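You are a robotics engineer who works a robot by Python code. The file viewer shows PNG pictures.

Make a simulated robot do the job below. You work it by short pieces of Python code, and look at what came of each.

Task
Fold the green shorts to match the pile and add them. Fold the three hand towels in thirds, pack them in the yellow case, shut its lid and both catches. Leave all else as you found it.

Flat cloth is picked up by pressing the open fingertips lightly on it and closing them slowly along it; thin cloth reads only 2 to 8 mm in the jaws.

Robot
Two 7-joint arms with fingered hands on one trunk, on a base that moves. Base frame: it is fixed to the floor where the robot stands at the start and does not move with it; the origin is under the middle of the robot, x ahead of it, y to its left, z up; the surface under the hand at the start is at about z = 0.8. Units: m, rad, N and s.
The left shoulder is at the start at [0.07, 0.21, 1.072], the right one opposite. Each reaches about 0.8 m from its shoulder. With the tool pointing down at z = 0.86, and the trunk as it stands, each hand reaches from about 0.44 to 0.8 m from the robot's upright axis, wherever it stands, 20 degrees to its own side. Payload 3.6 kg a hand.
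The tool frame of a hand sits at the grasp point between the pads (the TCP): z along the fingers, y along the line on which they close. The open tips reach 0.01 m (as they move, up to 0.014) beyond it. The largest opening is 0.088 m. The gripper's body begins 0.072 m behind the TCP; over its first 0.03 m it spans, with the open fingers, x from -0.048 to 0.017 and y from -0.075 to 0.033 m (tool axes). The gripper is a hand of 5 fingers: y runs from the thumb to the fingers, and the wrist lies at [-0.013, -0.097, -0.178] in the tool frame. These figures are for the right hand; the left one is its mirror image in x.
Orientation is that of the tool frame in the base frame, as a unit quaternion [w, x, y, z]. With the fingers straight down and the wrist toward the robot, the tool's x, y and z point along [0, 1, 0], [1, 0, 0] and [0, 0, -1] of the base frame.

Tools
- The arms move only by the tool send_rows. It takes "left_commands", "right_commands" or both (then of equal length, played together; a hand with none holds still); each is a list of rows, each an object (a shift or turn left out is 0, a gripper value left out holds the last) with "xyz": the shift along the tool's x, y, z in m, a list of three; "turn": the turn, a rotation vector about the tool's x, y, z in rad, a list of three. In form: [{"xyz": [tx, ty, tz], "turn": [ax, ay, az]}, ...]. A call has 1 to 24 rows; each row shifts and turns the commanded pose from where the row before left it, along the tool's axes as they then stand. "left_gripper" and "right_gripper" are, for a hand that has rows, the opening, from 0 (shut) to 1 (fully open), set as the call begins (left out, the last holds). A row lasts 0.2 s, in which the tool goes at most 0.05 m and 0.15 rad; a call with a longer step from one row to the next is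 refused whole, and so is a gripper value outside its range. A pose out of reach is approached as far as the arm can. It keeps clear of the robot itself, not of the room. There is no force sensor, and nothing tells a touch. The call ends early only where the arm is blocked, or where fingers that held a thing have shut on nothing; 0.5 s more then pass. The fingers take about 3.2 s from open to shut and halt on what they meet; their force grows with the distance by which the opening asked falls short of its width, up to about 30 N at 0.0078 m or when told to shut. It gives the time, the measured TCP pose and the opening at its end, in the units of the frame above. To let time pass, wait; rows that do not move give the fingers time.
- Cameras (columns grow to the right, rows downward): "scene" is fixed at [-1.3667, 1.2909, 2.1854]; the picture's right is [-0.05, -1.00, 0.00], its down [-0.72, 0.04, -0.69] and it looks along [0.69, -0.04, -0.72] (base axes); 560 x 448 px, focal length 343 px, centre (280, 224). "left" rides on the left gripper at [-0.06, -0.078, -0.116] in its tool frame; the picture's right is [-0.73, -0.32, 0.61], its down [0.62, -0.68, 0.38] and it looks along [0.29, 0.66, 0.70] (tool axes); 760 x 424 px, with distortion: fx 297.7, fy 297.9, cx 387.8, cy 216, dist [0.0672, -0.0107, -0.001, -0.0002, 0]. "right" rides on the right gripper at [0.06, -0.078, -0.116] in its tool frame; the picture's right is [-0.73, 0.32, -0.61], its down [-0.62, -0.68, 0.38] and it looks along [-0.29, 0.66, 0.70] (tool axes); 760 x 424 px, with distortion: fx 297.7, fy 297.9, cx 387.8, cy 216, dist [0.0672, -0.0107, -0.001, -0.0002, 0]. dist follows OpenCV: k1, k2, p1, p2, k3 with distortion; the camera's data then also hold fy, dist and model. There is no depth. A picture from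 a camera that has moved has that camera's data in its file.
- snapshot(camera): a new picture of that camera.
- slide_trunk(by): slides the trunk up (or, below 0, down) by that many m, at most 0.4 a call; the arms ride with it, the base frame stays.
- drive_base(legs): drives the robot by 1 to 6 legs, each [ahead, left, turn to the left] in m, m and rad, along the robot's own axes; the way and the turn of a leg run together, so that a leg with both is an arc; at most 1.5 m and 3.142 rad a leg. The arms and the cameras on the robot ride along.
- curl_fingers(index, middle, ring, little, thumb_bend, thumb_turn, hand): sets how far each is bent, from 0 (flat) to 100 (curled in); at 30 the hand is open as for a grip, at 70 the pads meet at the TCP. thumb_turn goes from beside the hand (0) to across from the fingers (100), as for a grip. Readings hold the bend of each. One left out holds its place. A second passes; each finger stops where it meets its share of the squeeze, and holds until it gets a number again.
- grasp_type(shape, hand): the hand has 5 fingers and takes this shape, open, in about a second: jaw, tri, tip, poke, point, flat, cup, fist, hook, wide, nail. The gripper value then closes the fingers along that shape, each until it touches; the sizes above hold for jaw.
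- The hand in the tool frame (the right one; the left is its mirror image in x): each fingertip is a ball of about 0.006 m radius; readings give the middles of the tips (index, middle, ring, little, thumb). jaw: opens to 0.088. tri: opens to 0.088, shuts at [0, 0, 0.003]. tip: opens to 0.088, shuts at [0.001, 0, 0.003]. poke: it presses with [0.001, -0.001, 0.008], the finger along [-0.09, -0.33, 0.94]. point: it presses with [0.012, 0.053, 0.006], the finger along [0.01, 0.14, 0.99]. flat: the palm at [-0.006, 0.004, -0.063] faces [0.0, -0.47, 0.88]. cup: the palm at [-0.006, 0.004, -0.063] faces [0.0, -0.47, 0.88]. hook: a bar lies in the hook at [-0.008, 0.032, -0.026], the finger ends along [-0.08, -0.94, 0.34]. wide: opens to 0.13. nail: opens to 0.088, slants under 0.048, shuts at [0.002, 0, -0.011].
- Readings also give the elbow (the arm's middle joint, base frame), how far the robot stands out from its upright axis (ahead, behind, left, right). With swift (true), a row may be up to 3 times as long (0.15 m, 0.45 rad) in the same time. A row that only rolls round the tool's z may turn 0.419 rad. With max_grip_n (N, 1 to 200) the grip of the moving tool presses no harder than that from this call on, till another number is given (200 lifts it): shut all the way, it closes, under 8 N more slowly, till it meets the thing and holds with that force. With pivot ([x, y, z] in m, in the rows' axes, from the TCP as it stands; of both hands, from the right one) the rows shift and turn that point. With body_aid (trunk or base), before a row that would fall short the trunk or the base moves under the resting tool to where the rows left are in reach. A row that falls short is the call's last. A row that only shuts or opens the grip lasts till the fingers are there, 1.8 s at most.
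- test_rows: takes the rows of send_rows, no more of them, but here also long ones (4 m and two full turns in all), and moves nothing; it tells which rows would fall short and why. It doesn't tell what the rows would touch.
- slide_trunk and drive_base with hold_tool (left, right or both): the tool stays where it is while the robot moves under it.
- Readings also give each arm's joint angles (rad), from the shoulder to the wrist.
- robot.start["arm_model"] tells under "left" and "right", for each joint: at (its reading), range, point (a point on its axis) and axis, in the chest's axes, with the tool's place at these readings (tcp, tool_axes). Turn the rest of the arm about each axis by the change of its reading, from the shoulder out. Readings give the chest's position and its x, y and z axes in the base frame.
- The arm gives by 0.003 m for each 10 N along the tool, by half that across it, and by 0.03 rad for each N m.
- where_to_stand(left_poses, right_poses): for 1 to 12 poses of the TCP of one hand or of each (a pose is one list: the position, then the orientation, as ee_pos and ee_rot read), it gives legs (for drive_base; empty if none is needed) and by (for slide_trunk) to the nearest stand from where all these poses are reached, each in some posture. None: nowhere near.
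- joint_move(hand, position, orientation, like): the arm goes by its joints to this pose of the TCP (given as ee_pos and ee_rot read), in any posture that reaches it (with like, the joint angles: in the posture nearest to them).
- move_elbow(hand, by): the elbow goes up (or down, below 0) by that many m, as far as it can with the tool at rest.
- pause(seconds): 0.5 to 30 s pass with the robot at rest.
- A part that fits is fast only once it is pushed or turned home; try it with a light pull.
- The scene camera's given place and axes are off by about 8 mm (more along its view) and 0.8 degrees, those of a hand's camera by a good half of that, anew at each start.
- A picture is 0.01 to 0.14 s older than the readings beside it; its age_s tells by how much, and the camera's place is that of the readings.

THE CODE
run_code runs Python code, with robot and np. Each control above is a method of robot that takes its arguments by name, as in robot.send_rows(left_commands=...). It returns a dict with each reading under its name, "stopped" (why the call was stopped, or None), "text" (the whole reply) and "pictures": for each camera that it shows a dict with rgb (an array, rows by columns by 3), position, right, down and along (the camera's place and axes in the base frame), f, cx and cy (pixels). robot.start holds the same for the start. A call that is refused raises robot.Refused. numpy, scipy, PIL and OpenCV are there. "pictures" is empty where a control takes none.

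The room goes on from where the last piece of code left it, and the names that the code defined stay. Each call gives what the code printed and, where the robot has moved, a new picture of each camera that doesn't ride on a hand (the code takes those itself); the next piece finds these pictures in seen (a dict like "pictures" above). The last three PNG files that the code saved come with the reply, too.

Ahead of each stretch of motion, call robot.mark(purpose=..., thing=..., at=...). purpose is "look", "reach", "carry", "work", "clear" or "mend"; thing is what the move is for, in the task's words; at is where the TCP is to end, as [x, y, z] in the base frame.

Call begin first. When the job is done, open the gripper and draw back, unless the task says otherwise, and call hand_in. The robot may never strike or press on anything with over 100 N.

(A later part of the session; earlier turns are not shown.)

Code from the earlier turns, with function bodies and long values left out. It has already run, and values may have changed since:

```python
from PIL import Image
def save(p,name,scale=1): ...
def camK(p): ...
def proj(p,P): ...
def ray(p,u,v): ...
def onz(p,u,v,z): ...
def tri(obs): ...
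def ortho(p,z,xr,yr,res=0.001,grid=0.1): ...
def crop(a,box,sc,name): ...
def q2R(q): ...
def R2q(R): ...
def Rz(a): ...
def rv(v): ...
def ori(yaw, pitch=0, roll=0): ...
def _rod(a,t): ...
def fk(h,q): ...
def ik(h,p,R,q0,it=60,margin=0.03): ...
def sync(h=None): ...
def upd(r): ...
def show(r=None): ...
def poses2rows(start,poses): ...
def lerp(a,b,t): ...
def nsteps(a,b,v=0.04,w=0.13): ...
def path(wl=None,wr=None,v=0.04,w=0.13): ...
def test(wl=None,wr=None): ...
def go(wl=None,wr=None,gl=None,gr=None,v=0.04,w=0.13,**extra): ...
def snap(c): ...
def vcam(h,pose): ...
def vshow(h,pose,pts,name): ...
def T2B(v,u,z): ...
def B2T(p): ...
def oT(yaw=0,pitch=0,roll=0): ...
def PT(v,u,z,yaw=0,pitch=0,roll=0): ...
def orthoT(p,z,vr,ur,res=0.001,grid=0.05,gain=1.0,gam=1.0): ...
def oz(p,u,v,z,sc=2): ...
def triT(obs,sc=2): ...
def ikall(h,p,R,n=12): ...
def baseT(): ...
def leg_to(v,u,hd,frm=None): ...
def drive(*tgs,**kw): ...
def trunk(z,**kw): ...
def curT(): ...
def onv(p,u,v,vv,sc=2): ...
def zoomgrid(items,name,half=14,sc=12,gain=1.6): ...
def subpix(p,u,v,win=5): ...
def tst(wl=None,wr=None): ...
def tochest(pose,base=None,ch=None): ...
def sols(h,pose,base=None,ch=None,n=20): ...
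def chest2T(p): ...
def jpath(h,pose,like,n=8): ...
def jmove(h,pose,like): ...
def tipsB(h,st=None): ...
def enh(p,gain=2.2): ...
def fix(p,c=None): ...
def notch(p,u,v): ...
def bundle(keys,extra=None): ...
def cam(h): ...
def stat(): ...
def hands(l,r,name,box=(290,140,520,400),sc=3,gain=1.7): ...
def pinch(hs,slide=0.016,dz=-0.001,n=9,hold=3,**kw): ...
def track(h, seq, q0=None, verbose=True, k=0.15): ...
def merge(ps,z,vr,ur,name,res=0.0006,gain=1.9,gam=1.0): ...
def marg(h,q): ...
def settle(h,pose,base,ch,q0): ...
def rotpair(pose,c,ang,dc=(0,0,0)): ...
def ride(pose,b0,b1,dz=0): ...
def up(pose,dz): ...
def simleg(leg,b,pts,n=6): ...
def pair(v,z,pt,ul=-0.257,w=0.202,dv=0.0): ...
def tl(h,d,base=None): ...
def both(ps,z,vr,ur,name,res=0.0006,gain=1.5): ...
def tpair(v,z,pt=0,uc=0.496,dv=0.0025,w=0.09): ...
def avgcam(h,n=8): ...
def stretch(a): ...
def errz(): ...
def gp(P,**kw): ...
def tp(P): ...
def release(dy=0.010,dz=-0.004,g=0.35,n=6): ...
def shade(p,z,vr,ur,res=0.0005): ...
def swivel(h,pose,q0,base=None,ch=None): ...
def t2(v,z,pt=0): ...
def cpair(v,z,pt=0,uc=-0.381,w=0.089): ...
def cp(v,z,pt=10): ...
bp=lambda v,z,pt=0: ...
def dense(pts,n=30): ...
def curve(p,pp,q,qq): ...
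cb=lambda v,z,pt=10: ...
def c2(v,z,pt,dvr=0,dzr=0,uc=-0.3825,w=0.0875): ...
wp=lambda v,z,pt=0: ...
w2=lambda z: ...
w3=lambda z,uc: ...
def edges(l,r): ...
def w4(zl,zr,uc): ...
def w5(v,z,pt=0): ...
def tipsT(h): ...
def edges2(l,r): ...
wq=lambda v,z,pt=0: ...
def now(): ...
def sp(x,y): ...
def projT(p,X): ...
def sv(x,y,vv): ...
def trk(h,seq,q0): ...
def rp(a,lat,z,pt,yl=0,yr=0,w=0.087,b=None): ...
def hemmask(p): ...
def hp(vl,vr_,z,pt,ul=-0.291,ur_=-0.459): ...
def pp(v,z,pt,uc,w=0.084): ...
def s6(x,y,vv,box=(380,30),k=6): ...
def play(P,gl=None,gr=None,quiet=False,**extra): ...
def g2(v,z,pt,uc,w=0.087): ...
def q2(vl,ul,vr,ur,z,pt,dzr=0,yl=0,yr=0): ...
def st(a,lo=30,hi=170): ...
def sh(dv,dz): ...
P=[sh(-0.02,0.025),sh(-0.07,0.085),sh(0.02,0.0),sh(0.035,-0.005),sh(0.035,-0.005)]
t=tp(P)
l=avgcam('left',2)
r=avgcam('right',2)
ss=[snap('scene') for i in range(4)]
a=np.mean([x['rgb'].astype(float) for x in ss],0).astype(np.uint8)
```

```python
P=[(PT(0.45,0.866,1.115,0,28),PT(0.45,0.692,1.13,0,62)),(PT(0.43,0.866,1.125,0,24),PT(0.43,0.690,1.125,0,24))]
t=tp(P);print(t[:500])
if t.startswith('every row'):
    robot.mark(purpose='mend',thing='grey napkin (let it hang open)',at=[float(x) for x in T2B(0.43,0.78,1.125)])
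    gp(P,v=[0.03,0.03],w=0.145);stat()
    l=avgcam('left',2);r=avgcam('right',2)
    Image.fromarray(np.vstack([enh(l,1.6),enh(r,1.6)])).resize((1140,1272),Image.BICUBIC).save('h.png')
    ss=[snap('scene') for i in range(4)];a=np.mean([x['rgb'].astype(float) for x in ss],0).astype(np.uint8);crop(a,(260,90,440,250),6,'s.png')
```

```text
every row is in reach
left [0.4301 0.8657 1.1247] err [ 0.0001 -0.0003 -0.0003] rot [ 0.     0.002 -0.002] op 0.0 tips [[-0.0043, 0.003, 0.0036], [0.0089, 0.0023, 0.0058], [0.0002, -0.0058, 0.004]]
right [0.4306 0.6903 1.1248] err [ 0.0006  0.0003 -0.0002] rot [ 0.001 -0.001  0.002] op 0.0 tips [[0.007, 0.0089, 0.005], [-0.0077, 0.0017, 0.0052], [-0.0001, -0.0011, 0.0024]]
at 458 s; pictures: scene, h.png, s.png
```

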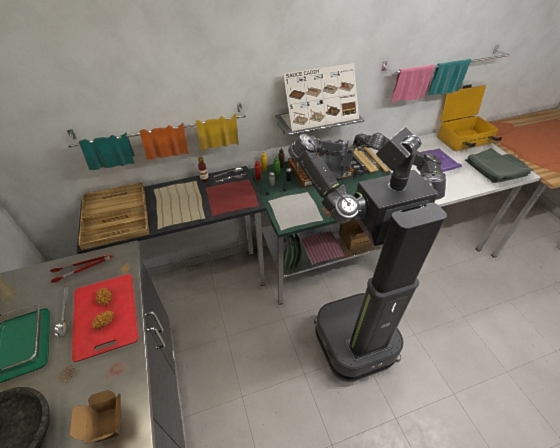

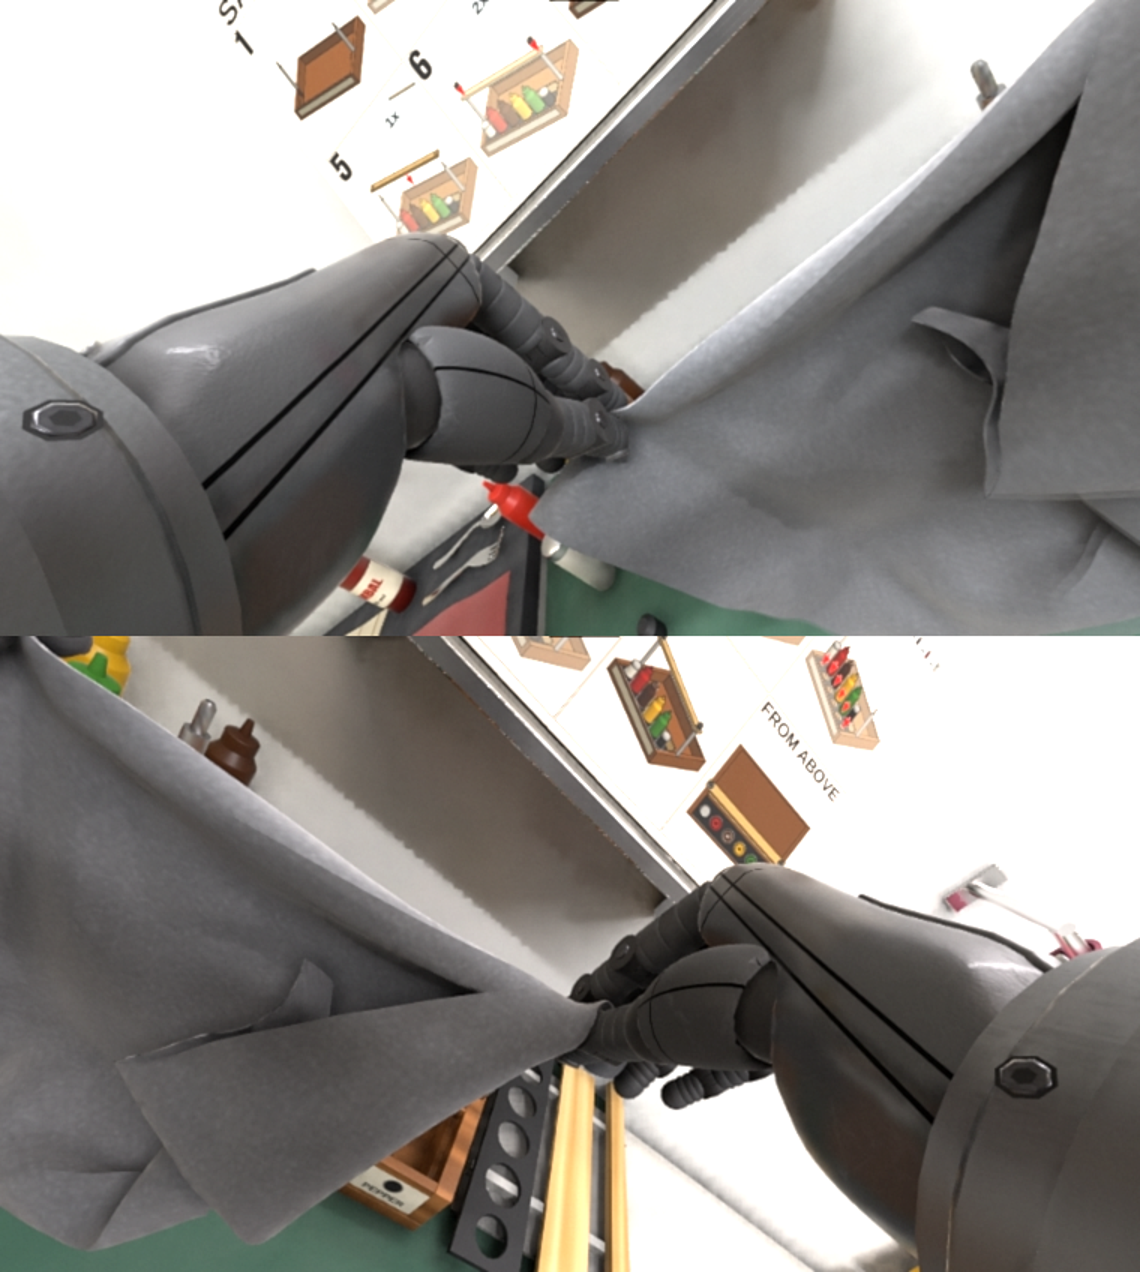

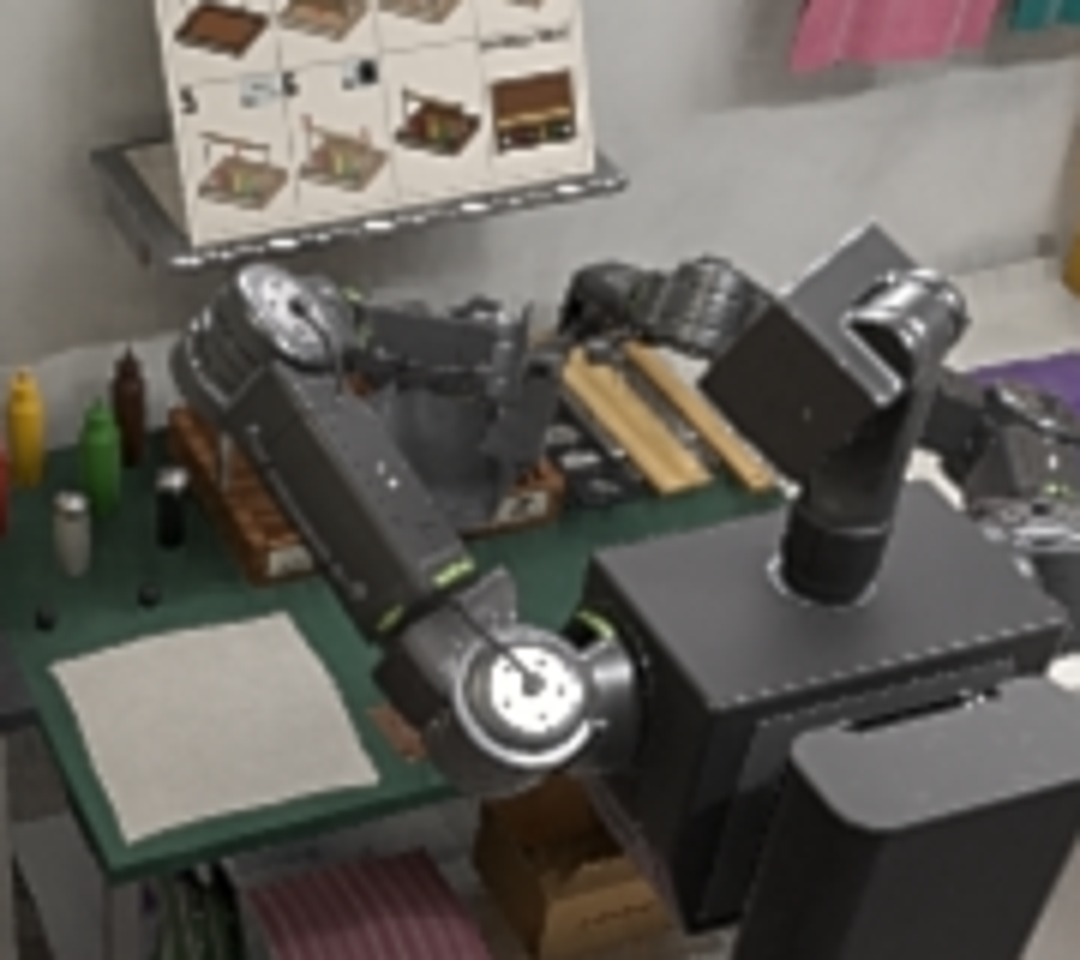

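```python
def sh(dv,dz): return PT(0.43+dv,0.866,1.125+dz,0,27),PT(0.43+dv,0.690,1.125+dz,0,27)
P=[sh(0.005,0.04),sh(0.02,0.10),sh(-0.04,-0.025),sh(0.015,0.095),sh(0.0,0.045),sh(0,0.02),sh(0,0.01)]
t=tp(P);print(t[:500])
if t.startswith('every row'):
    robot.mark(purpose='mend',thing='grey napkin (shake it open)',at=[float(x) for x in T2B(0.43,0.78,1.135)])
    play({'left':[p[0] for p in P],'right':[p[1] for p in P]},quiet=True,swift=True);stat()
    import time;time.sleep(1.0)
    l=avgcam('left',2);r=avgcam('right',2)
    Image.fromarray(np.vstack([enh(l,1.6),enh(r,1.6)])).resize((1140,1272),Image.BICUBIC).save('h.png')
    ss=[snap('scene') for i in range(4)];a=np.mean([x['rgb'].astype(float) for x in ss],0).astype(np.uint8);crop(a,(260,90,440,250),6,'s.png')
```

```text
every row is in reach
left [0.4294 0.8652 1.1349] err [-0.0006 -0.0008 -0.0001] rot [ 0.002  0.    -0.004] op 0.0 tips [[-0.0043, 0.003, 0.0036], [0.0089, 0.0023, 0.0058], [0.0002, -0.0058, 0.004]]
right [0.431  0.69   1.1349] err [ 0.001   0.     -0.0001] rot [ 0.    -0.001 -0.007] op 0.0 tips [[0.007, 0.0089, 0.005], [-0.0077, 0.0017, 0.0052], [-0.0001, -0.0011, 0.0024]]
at 464 s; pictures: scene, h.png, s.png
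```

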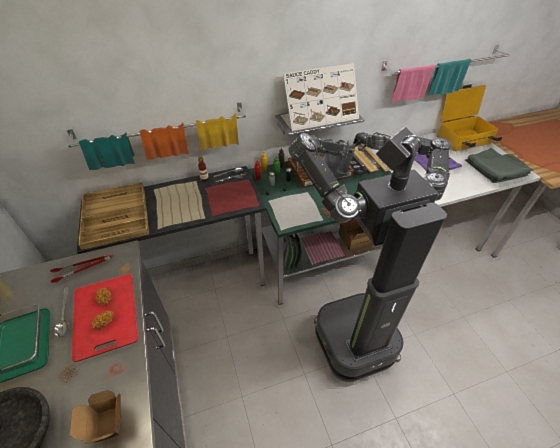

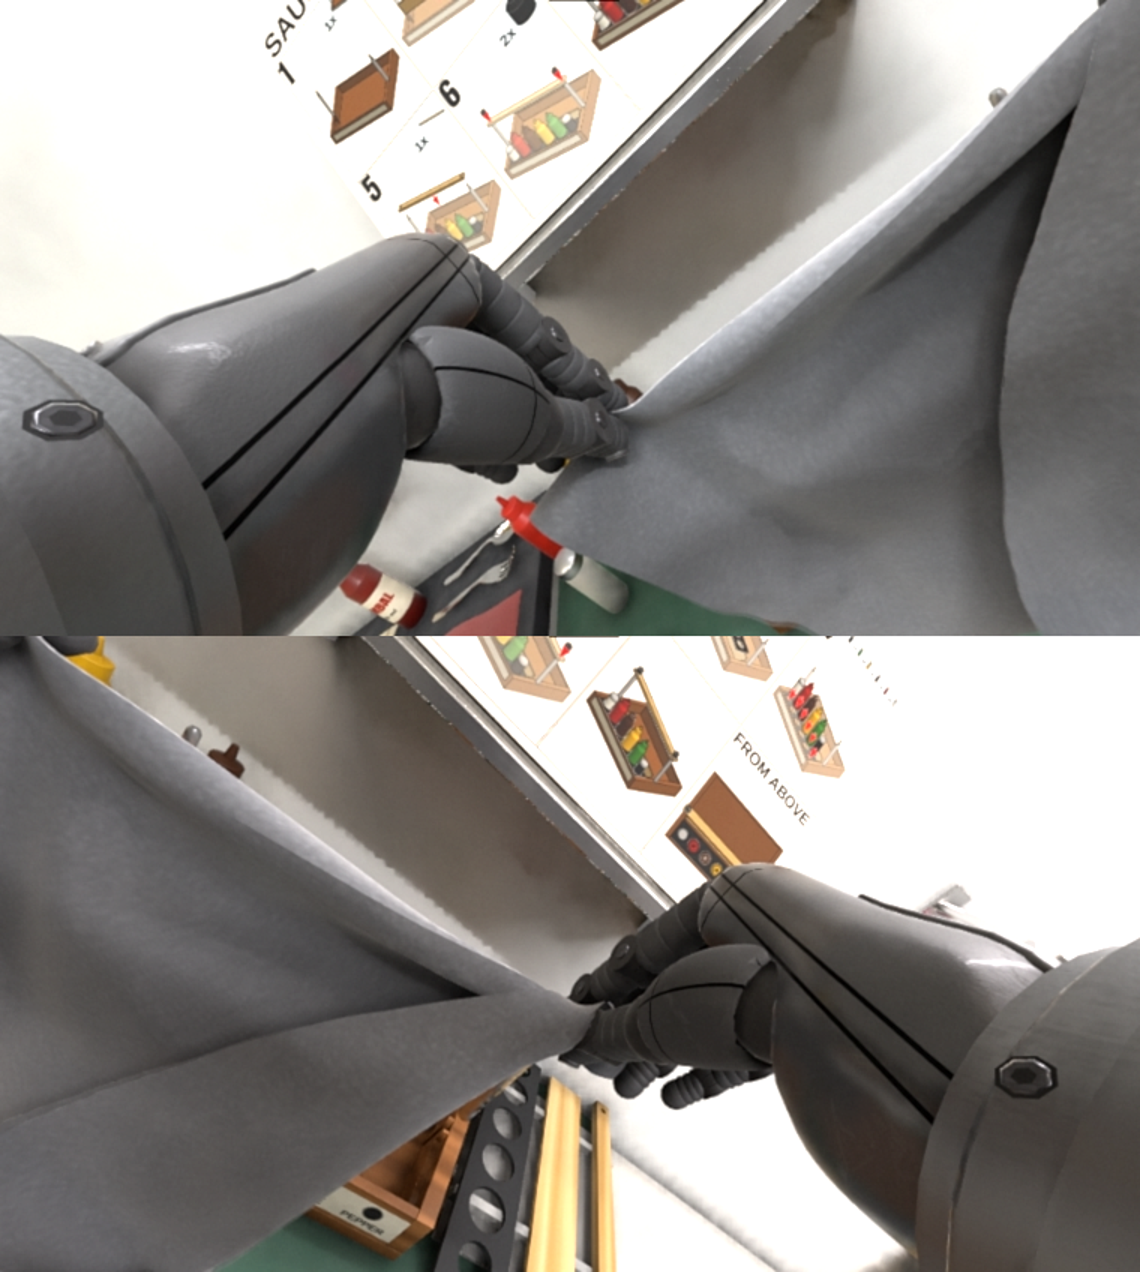

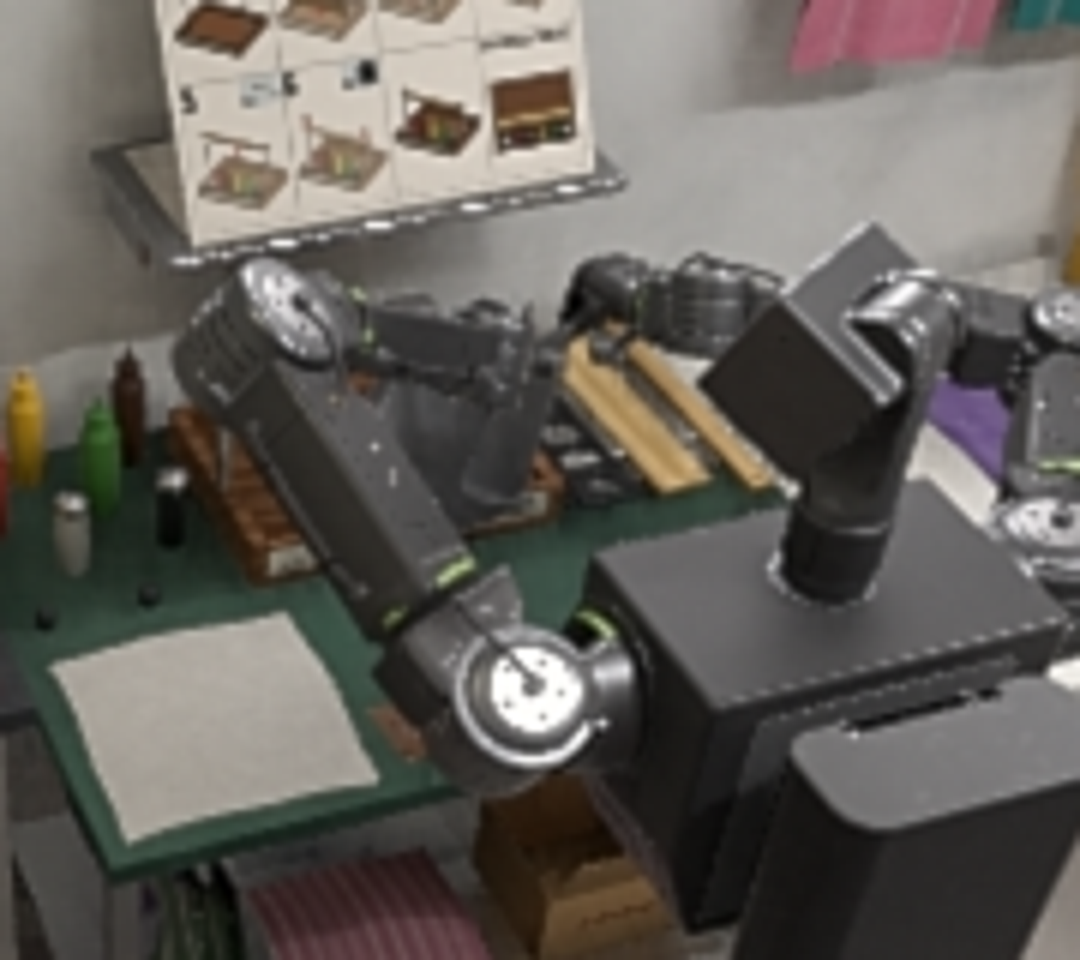

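```python
s=snap('scene')
for nm,px in[('bar',(770,488)),('board',(708,483)),('board2',(660,493)),('plate',(640,495))]:
    print(nm,oz(s,260+px[0]/6,90+px[1]/6,0.83,sc=1))
robot.mark(purpose='mend',thing='grey napkin (to lay it flat in its place)',at=[float(x) for x in T2B(0.39,0.47,1.135)])
drive((-0.22,0.52,0));stat()
def g2(v,z,pt,uc,w=0.088): return PT(v,uc+w,z,0,pt),PT(v,uc-w,z,0,pt)
P=[g2(0.475,1.10,30,0.35),g2(0.48,1.065,30,0.34),g2(0.365,0.955,22,0.36),g2(0.275,0.875,14,0.39),g2(0.265,0.862,12,0.47),g2(0.250,0.848,12,0.492)]
print(tp(P)[:500])
l=avgcam('left',2);r=avgcam('right',2)
Image.fromarray(np.vstack([enh(l,1.6),enh(r,1.6)])).resize((1140,1272),Image.BICUBIC).save('h.png')
ss=[snap('scene') for i in range(4)];a=np.mean([x['rgb'].astype(float) for x in ss],0).astype(np.uint8);crop(a,(260,90,440,250),6,'s.png')
Image.fromarray(orthoT(r,0.83,(0.35,0.8),(0.1,0.7),0.0008,gain=1.5)).save('o.png')
```

```text
bar [0.472 0.398 0.83 ]
board [0.5006 0.4562 0.83  ]
board2 [0.5015 0.5132 0.83  ]
plate [0.5051 0.535  0.83  ]
legs [[-0.041 -0.312 -0.002]] now [-0.2159  0.5193 -0.0301] None
left [0.3873 0.548  1.1349] err [0. 0. 0.] rot [0. 0. 0.] op 0.0 tips [[-0.0043, 0.003, 0.0036], [0.0089, 0.0023, 0.0058], [0.0002, -0.0058, 0.004]]
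right [0.388  0.3729 1.1347] err [0. 0. 0.] rot [0. 0. 0.] op 0.0 tips [[0.007, 0.0089, 0.005], [-0.0077, 0.0017, 0.0052], [-0.0001, -0.0011, 0.0024]]
every row is in reach
at 469 s; pictures: scene, h.png, s.png, o.png
```

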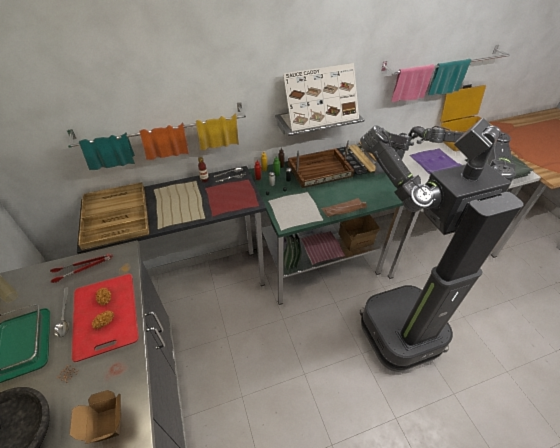

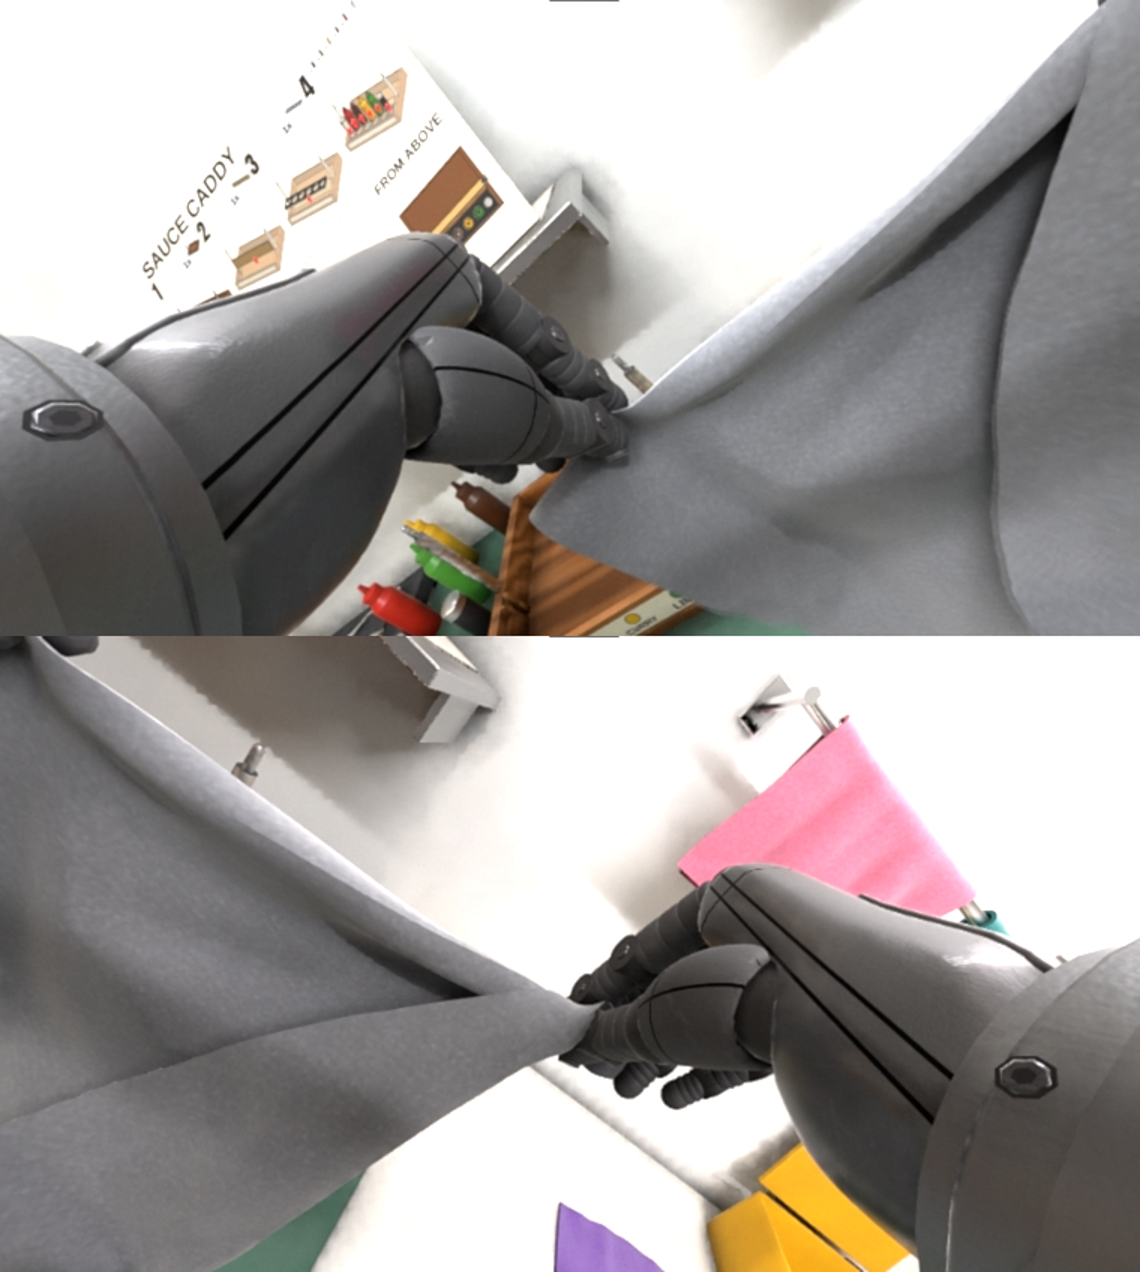

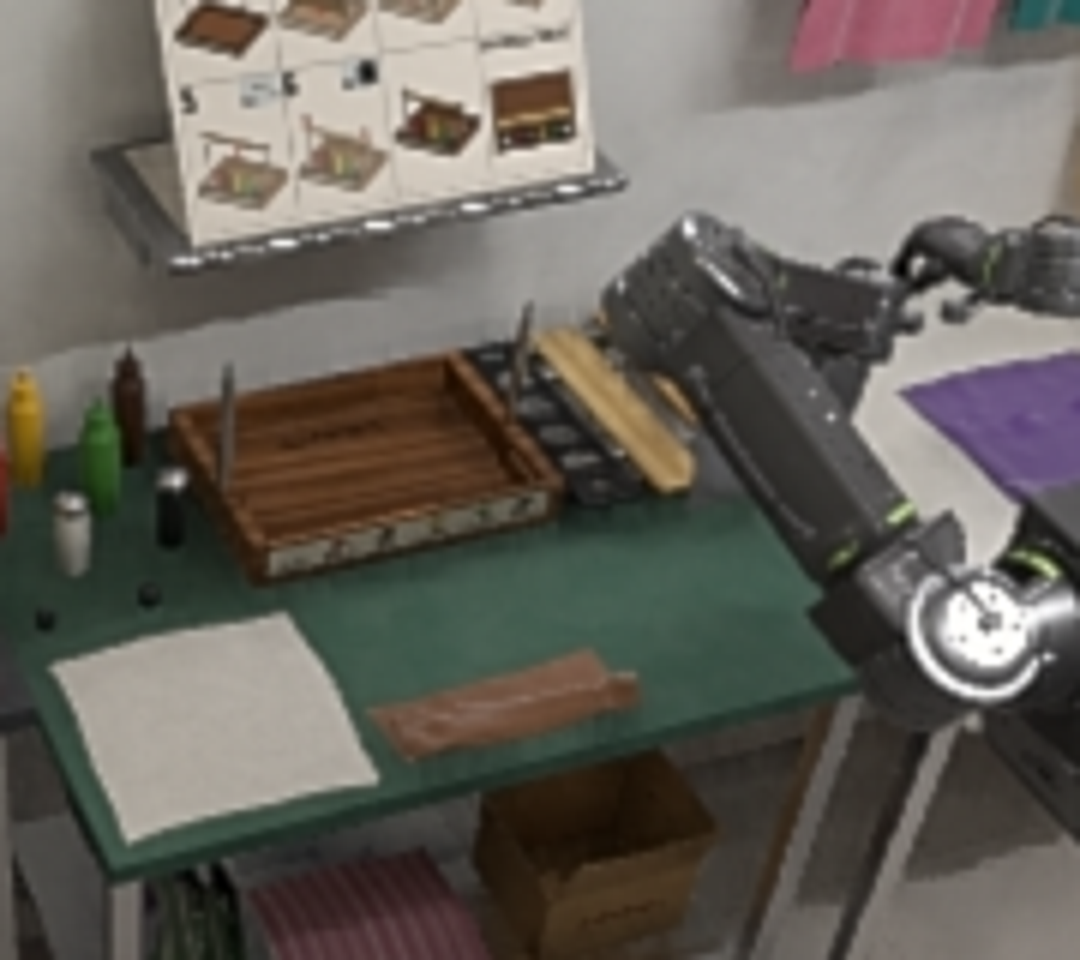

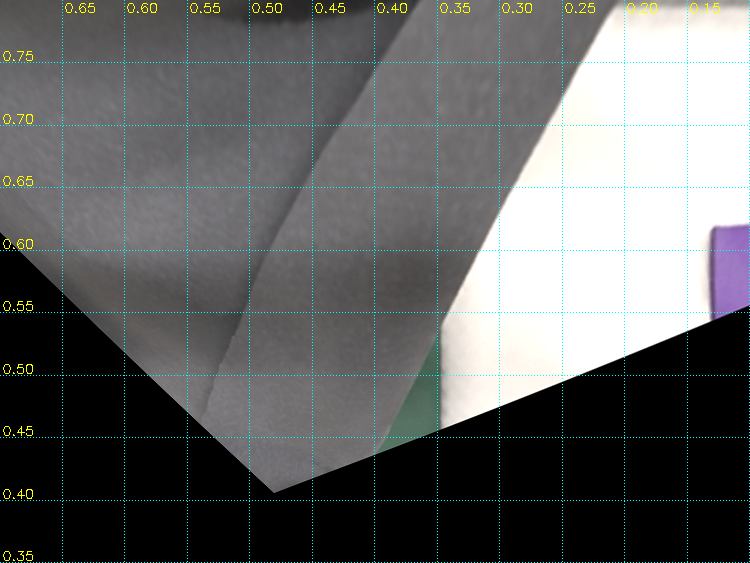

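```python
P=[g2(0.455,1.10,30,0.31),g2(0.465,1.068,30,0.295),g2(0.36,0.962,22,0.31),g2(0.283,0.895,15,0.34),g2(0.270,0.884,13,0.465),g2(0.250,0.852,12,0.490)]
t=tp(P);print(t[:500])
if t.startswith('every row'):
    robot.mark(purpose='mend',thing='grey napkin (to lay it flat in its place)',at=[float(x) for x in T2B(0.25,0.49,0.852)])
    gp(P,v=[0.04,0.025,0.025,0.022,0.018,0.012]);stat()
    l=avgcam('left',2);r=avgcam('right',2)
    Image.fromarray(np.vstack([enh(l,1.3),enh(r,1.3)])).resize((1140,1272),Image.BICUBIC).save('h.png')
    both([l,r],0.823,(0.2,0.56),(0.28,0.70),'o.png',res=0.0007,gain=1.3)
```

```text
every row is in reach
left [0.2512 0.579  0.852 ] err [0.0012 0.001  0.    ] rot [-0.002 -0.    -0.   ] op 0.0 tips [[-0.0043, 0.003, 0.0036], [0.0089, 0.0023, 0.0058], [0.0002, -0.0058, 0.004]]
right [0.2501 0.4029 0.8518] err [ 0.0001  0.0009 -0.0002] rot [-0.002  0.002  0.003] op 0.0 tips [[0.007, 0.0089, 0.005], [-0.0077, 0.0017, 0.0052], [-0.0001, -0.0011, 0.0024]]
at 477 s; pictures: scene, h.png, o.png
```

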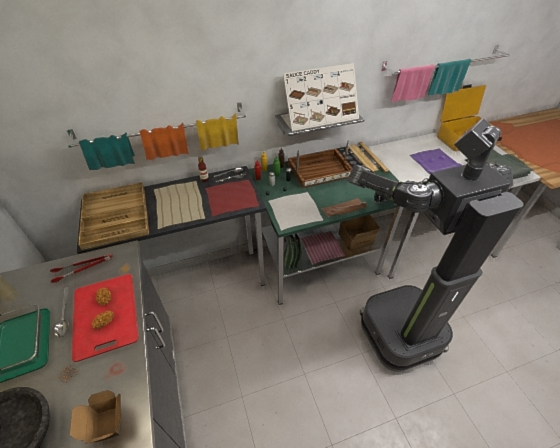

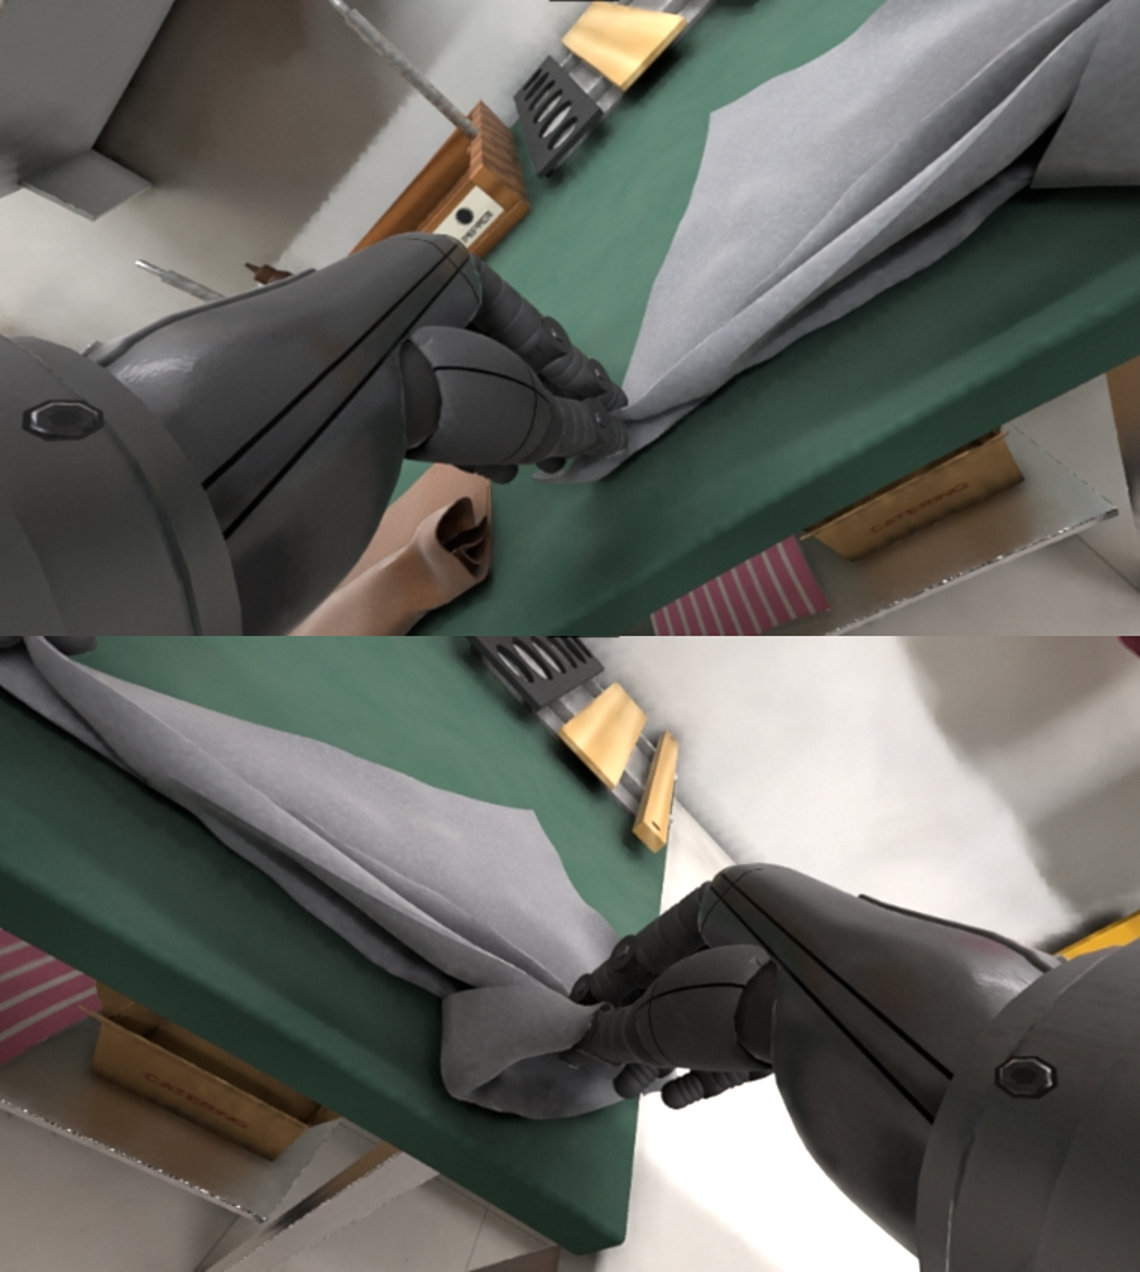

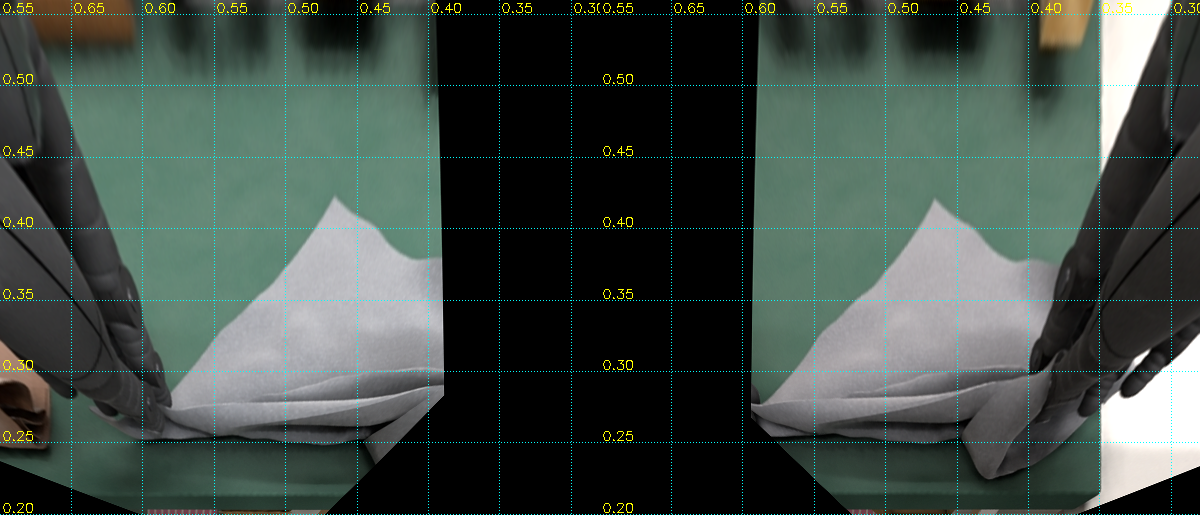

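```python
robot.mark(purpose='clear',thing='grey napkin',at=[float(x) for x in T2B(0.35,0.43,0.99)])
P=[g2(0.240,0.846,10,0.490),g2(0.238,0.848,10,0.490)]
Q=[g2(0.24,0.90,8,0.485),g2(0.36,1.0,-8,0.43,w=0.10)]
t=tp(P+Q);print(t[:300])
if t.startswith('every row'):
    gp(P,v=[0.003,0.001],gl=0.45,gr=0.45)
    gp(Q,v=[0.018,0.035]);stat()
    l=avgcam('left',3);r=avgcam('right',3)
    Image.fromarray(np.vstack([enh(l,1.3),enh(r,1.0)])).resize((1140,1272),Image.BICUBIC).save('h.png')
    both([l,r],0.823,(0.18,0.54),(0.22,0.68),'o.png',res=0.0007,gain=1.2)
```

```text
every row is in reach
left [0.3614 0.5315 0.9994] err [ 0.0014  0.0015 -0.0006] rot [ 0.001 -0.004  0.003] op 0.0403 tips [[-0.0053, 0.026, 0.0036], [0.0102, 0.0264, 0.0028], [-0.0001, -0.0278, 0.0023]]
right [0.3601 0.331  1.0002] err [0.0001 0.001  0.0002] rot [-0.001  0.     0.   ] op 0.0394 tips [[0.005, 0.0261, 0.0024], [-0.0108, 0.026, 0.0041], [0.0001, -0.0266, 0.0013]]
at 482 s; pictures: scene, h.png, o.png
```

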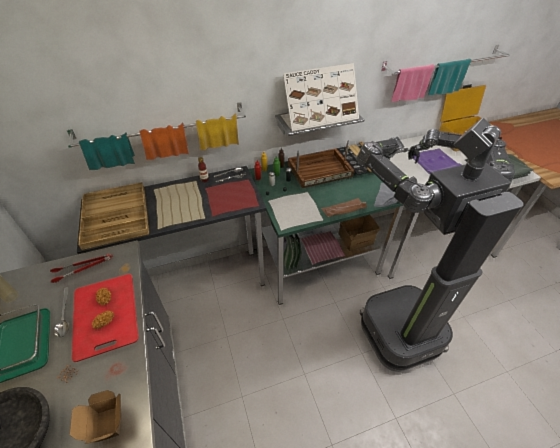

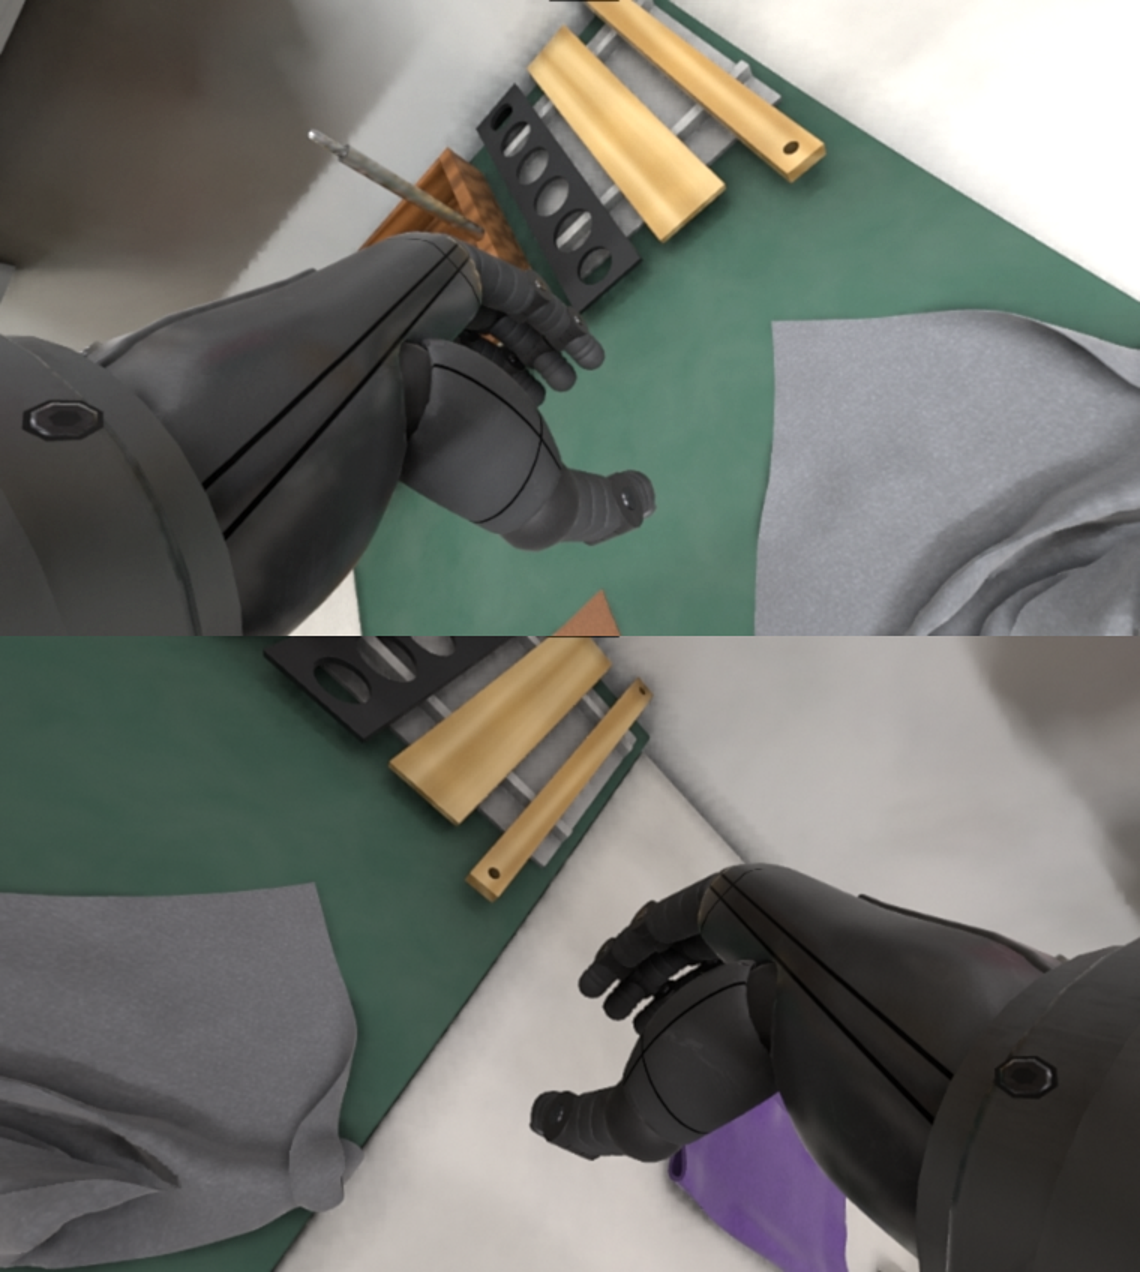

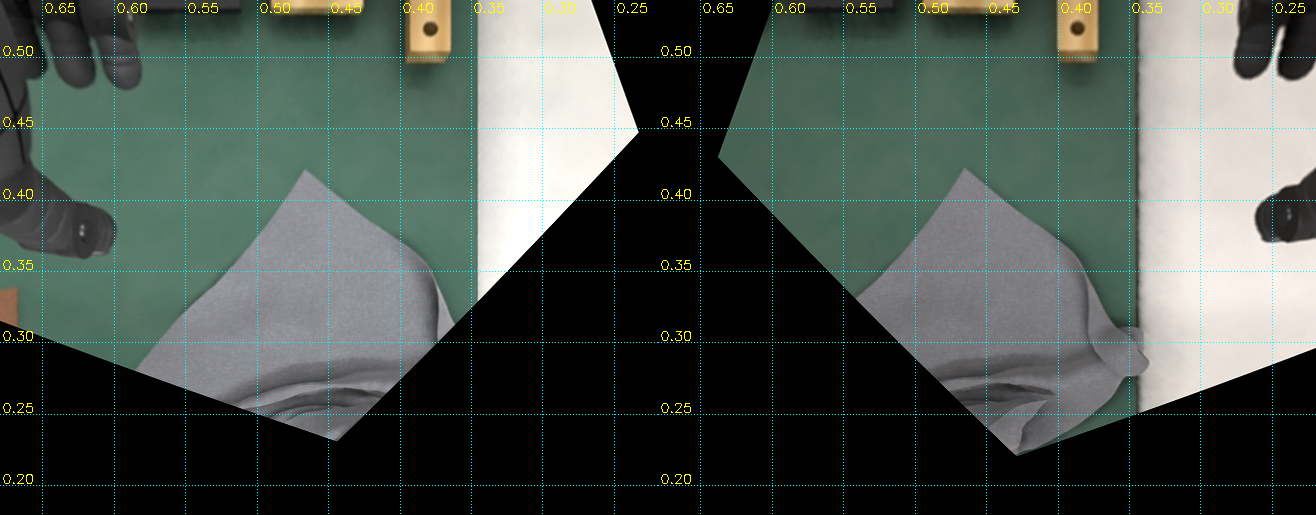

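```python
WL=[PT(0.381,0.452,0.88,-36,-1),PT(0.381,0.452,0.842,-36,-1),PT(0.381,0.452,0.8285,-36,-1)]
WR=[PT(0.33,0.27,0.98,0,-4)]*3
t=tst(WL,WR);print(t[:300])
if t.startswith('every row'):
    robot.mark(purpose='mend',thing='grey napkin (far-left corner)',at=[float(x) for x in T2B(0.381,0.452,0.8285)])
    go(WL,WR,gl=0.42,v=[0.035,0.016,0.005],quiet=True);stat()
    print(np.round(tipsT('left'),4))
    l0=avgcam('left',2)
    pinch(['left'],slide=0,dz=0.0003,n=9,hold=3,max_grip_n=10);stat()
    l=avgcam('left',2);hands(l0,l,'h.png',box=(280,150,560,400),sc=2,gain=1.4)
```

```text
every row is in reach
left [0.383  0.4531 0.8298] err [0.002  0.0011 0.0013] rot [-0.005 -0.001  0.   ] op 0.0378 tips [[-0.0048, 0.0249, 0.0033], [0.0101, 0.025, 0.0036], [0.0007, -0.0245, 0.0018]]
right [0.3296 0.2705 0.9802] err [-0.0004  0.0005  0.0002] rot [-0.003  0.002 -0.002] op 0.0394 tips [[0.005, 0.0261, 0.0024], [-0.0108, 0.026, 0.0041], [0.0001, -0.0266, 0.0013]]
[[0.4003 0.4346 0.8202]
 [0.4091 0.4466 0.8199]
 [0.417  0.4571 0.8239]
 [0.4243 0.4658 0.8336]
 [0.3636 0.4681 0.8223]]
left [0.3841 0.453  0.8301] err [0.0031 0.001  0.0013] rot [-0.003  0.     0.002] op 0.0 tips [[-0.0052, 0.0027, 0.0043], [0.0087, -0.0001, 0.0048], [0.0002, -0.0004, 0.0031]]
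right [0.33   0.2704 0.9799] err [-0.      0.0004 -0.0001] rot [-0.001  0.001 -0.002] op 0.0394 tips [[0.005, 0.0261, 0.0024], [-0.0108, 0.026, 0.0041], [0.0001, -0.0266, 0.0013]]
at 489 s; pictures: scene, h.png
```

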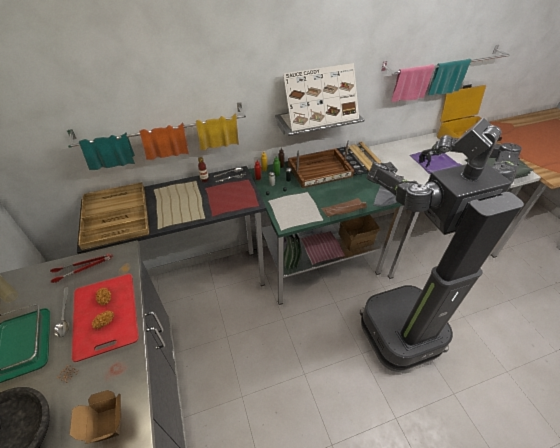

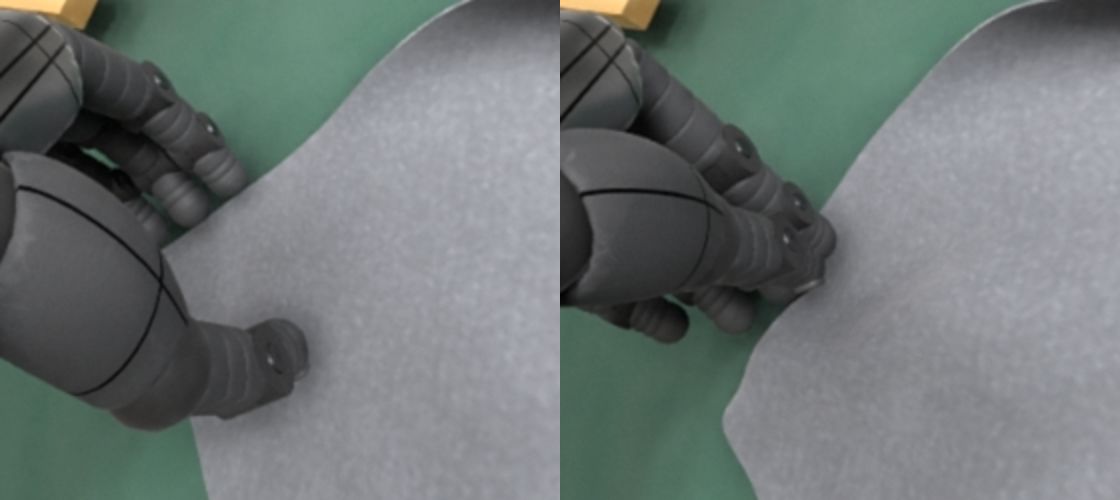

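```python
l=avgcam('left',3);r=avgcam('right',3)
both([l,r],0.822,(0.2,0.48),(0.28,0.60),'o.png',res=0.0005,gain=1.3)
```

```text
at 489 s; pictures: o.png
```

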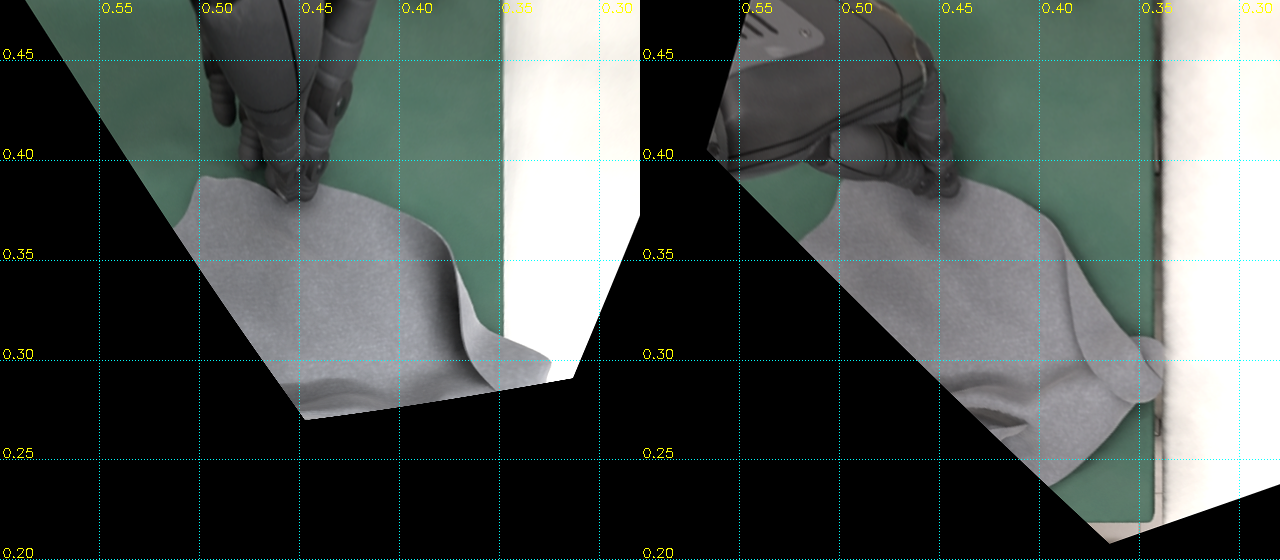

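```python
WL=[PT(0.381,0.452,0.852,-32,0),PT(0.357,0.470,0.856,-12,2),PT(0.356,0.470,0.840,-12,2),PT(0.356,0.470,0.8288,-12,2)]
t=tst(WL,None);print(t[:300])
if t.startswith('every row'):
    robot.mark(purpose='mend',thing='grey napkin (far-left corner)',at=[float(x) for x in T2B(0.356,0.470,0.829)])
    go(WL[:1],None,v=0.012,quiet=True)
    go(WL[1:],None,gl=0.45,v=[0.008,0.006,0.005],w=0.08,quiet=True);stat()
    print(np.round(tipsT('left'),4))
    l0=avgcam('left',2)
    pinch(['left'],slide=0,dz=0.0003,n=10,hold=3,max_grip_n=10);stat()
    l=avgcam('left',2);hands(l0,l,'h.png',box=(280,150,560,400),sc=2,gain=1.4)
```

```text
every row is in reach
left [0.3558 0.4707 0.8307] err [-0.0002  0.0007  0.0019] rot [-0.    -0.002 -0.003] op 0.0394 tips [[-0.0049, 0.0253, 0.004], [0.0093, 0.0259, 0.0032], [-0.0003, -0.0271, 0.0012]]
right [0.3296 0.2705 0.9802] err [-0.0004  0.0005  0.0002] rot [-0.003  0.002 -0.002] op 0.0394 tips [[0.005, 0.0261, 0.0024], [-0.0108, 0.026, 0.0041], [0.0001, -0.0266, 0.0013]]
[[0.3797 0.4607 0.8216]
 [0.3832 0.4745 0.8224]
 [0.3855 0.4873 0.8257]
 [0.389  0.5009 0.8373]
 [0.3293 0.476  0.8225]]
left [0.355  0.4707 0.8305] err [-0.001   0.0007  0.0014] rot [ 0.001 -0.001  0.   ] op 0.0 tips [[-0.0053, -0.0036, 0.001], [0.0095, -0.0033, 0.0023], [-0.0001, -0.0148, 0.0021]]
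right [0.3295 0.2706 0.9802] err [-0.0005  0.0006  0.0002] rot [-0.003  0.002 -0.002] op 0.0394 tips [[0.005, 0.0261, 0.0024], [-0.0108, 0.026, 0.0041], [0.0001, -0.0266, 0.0013]]
at 499 s; pictures: scene, h.png
```

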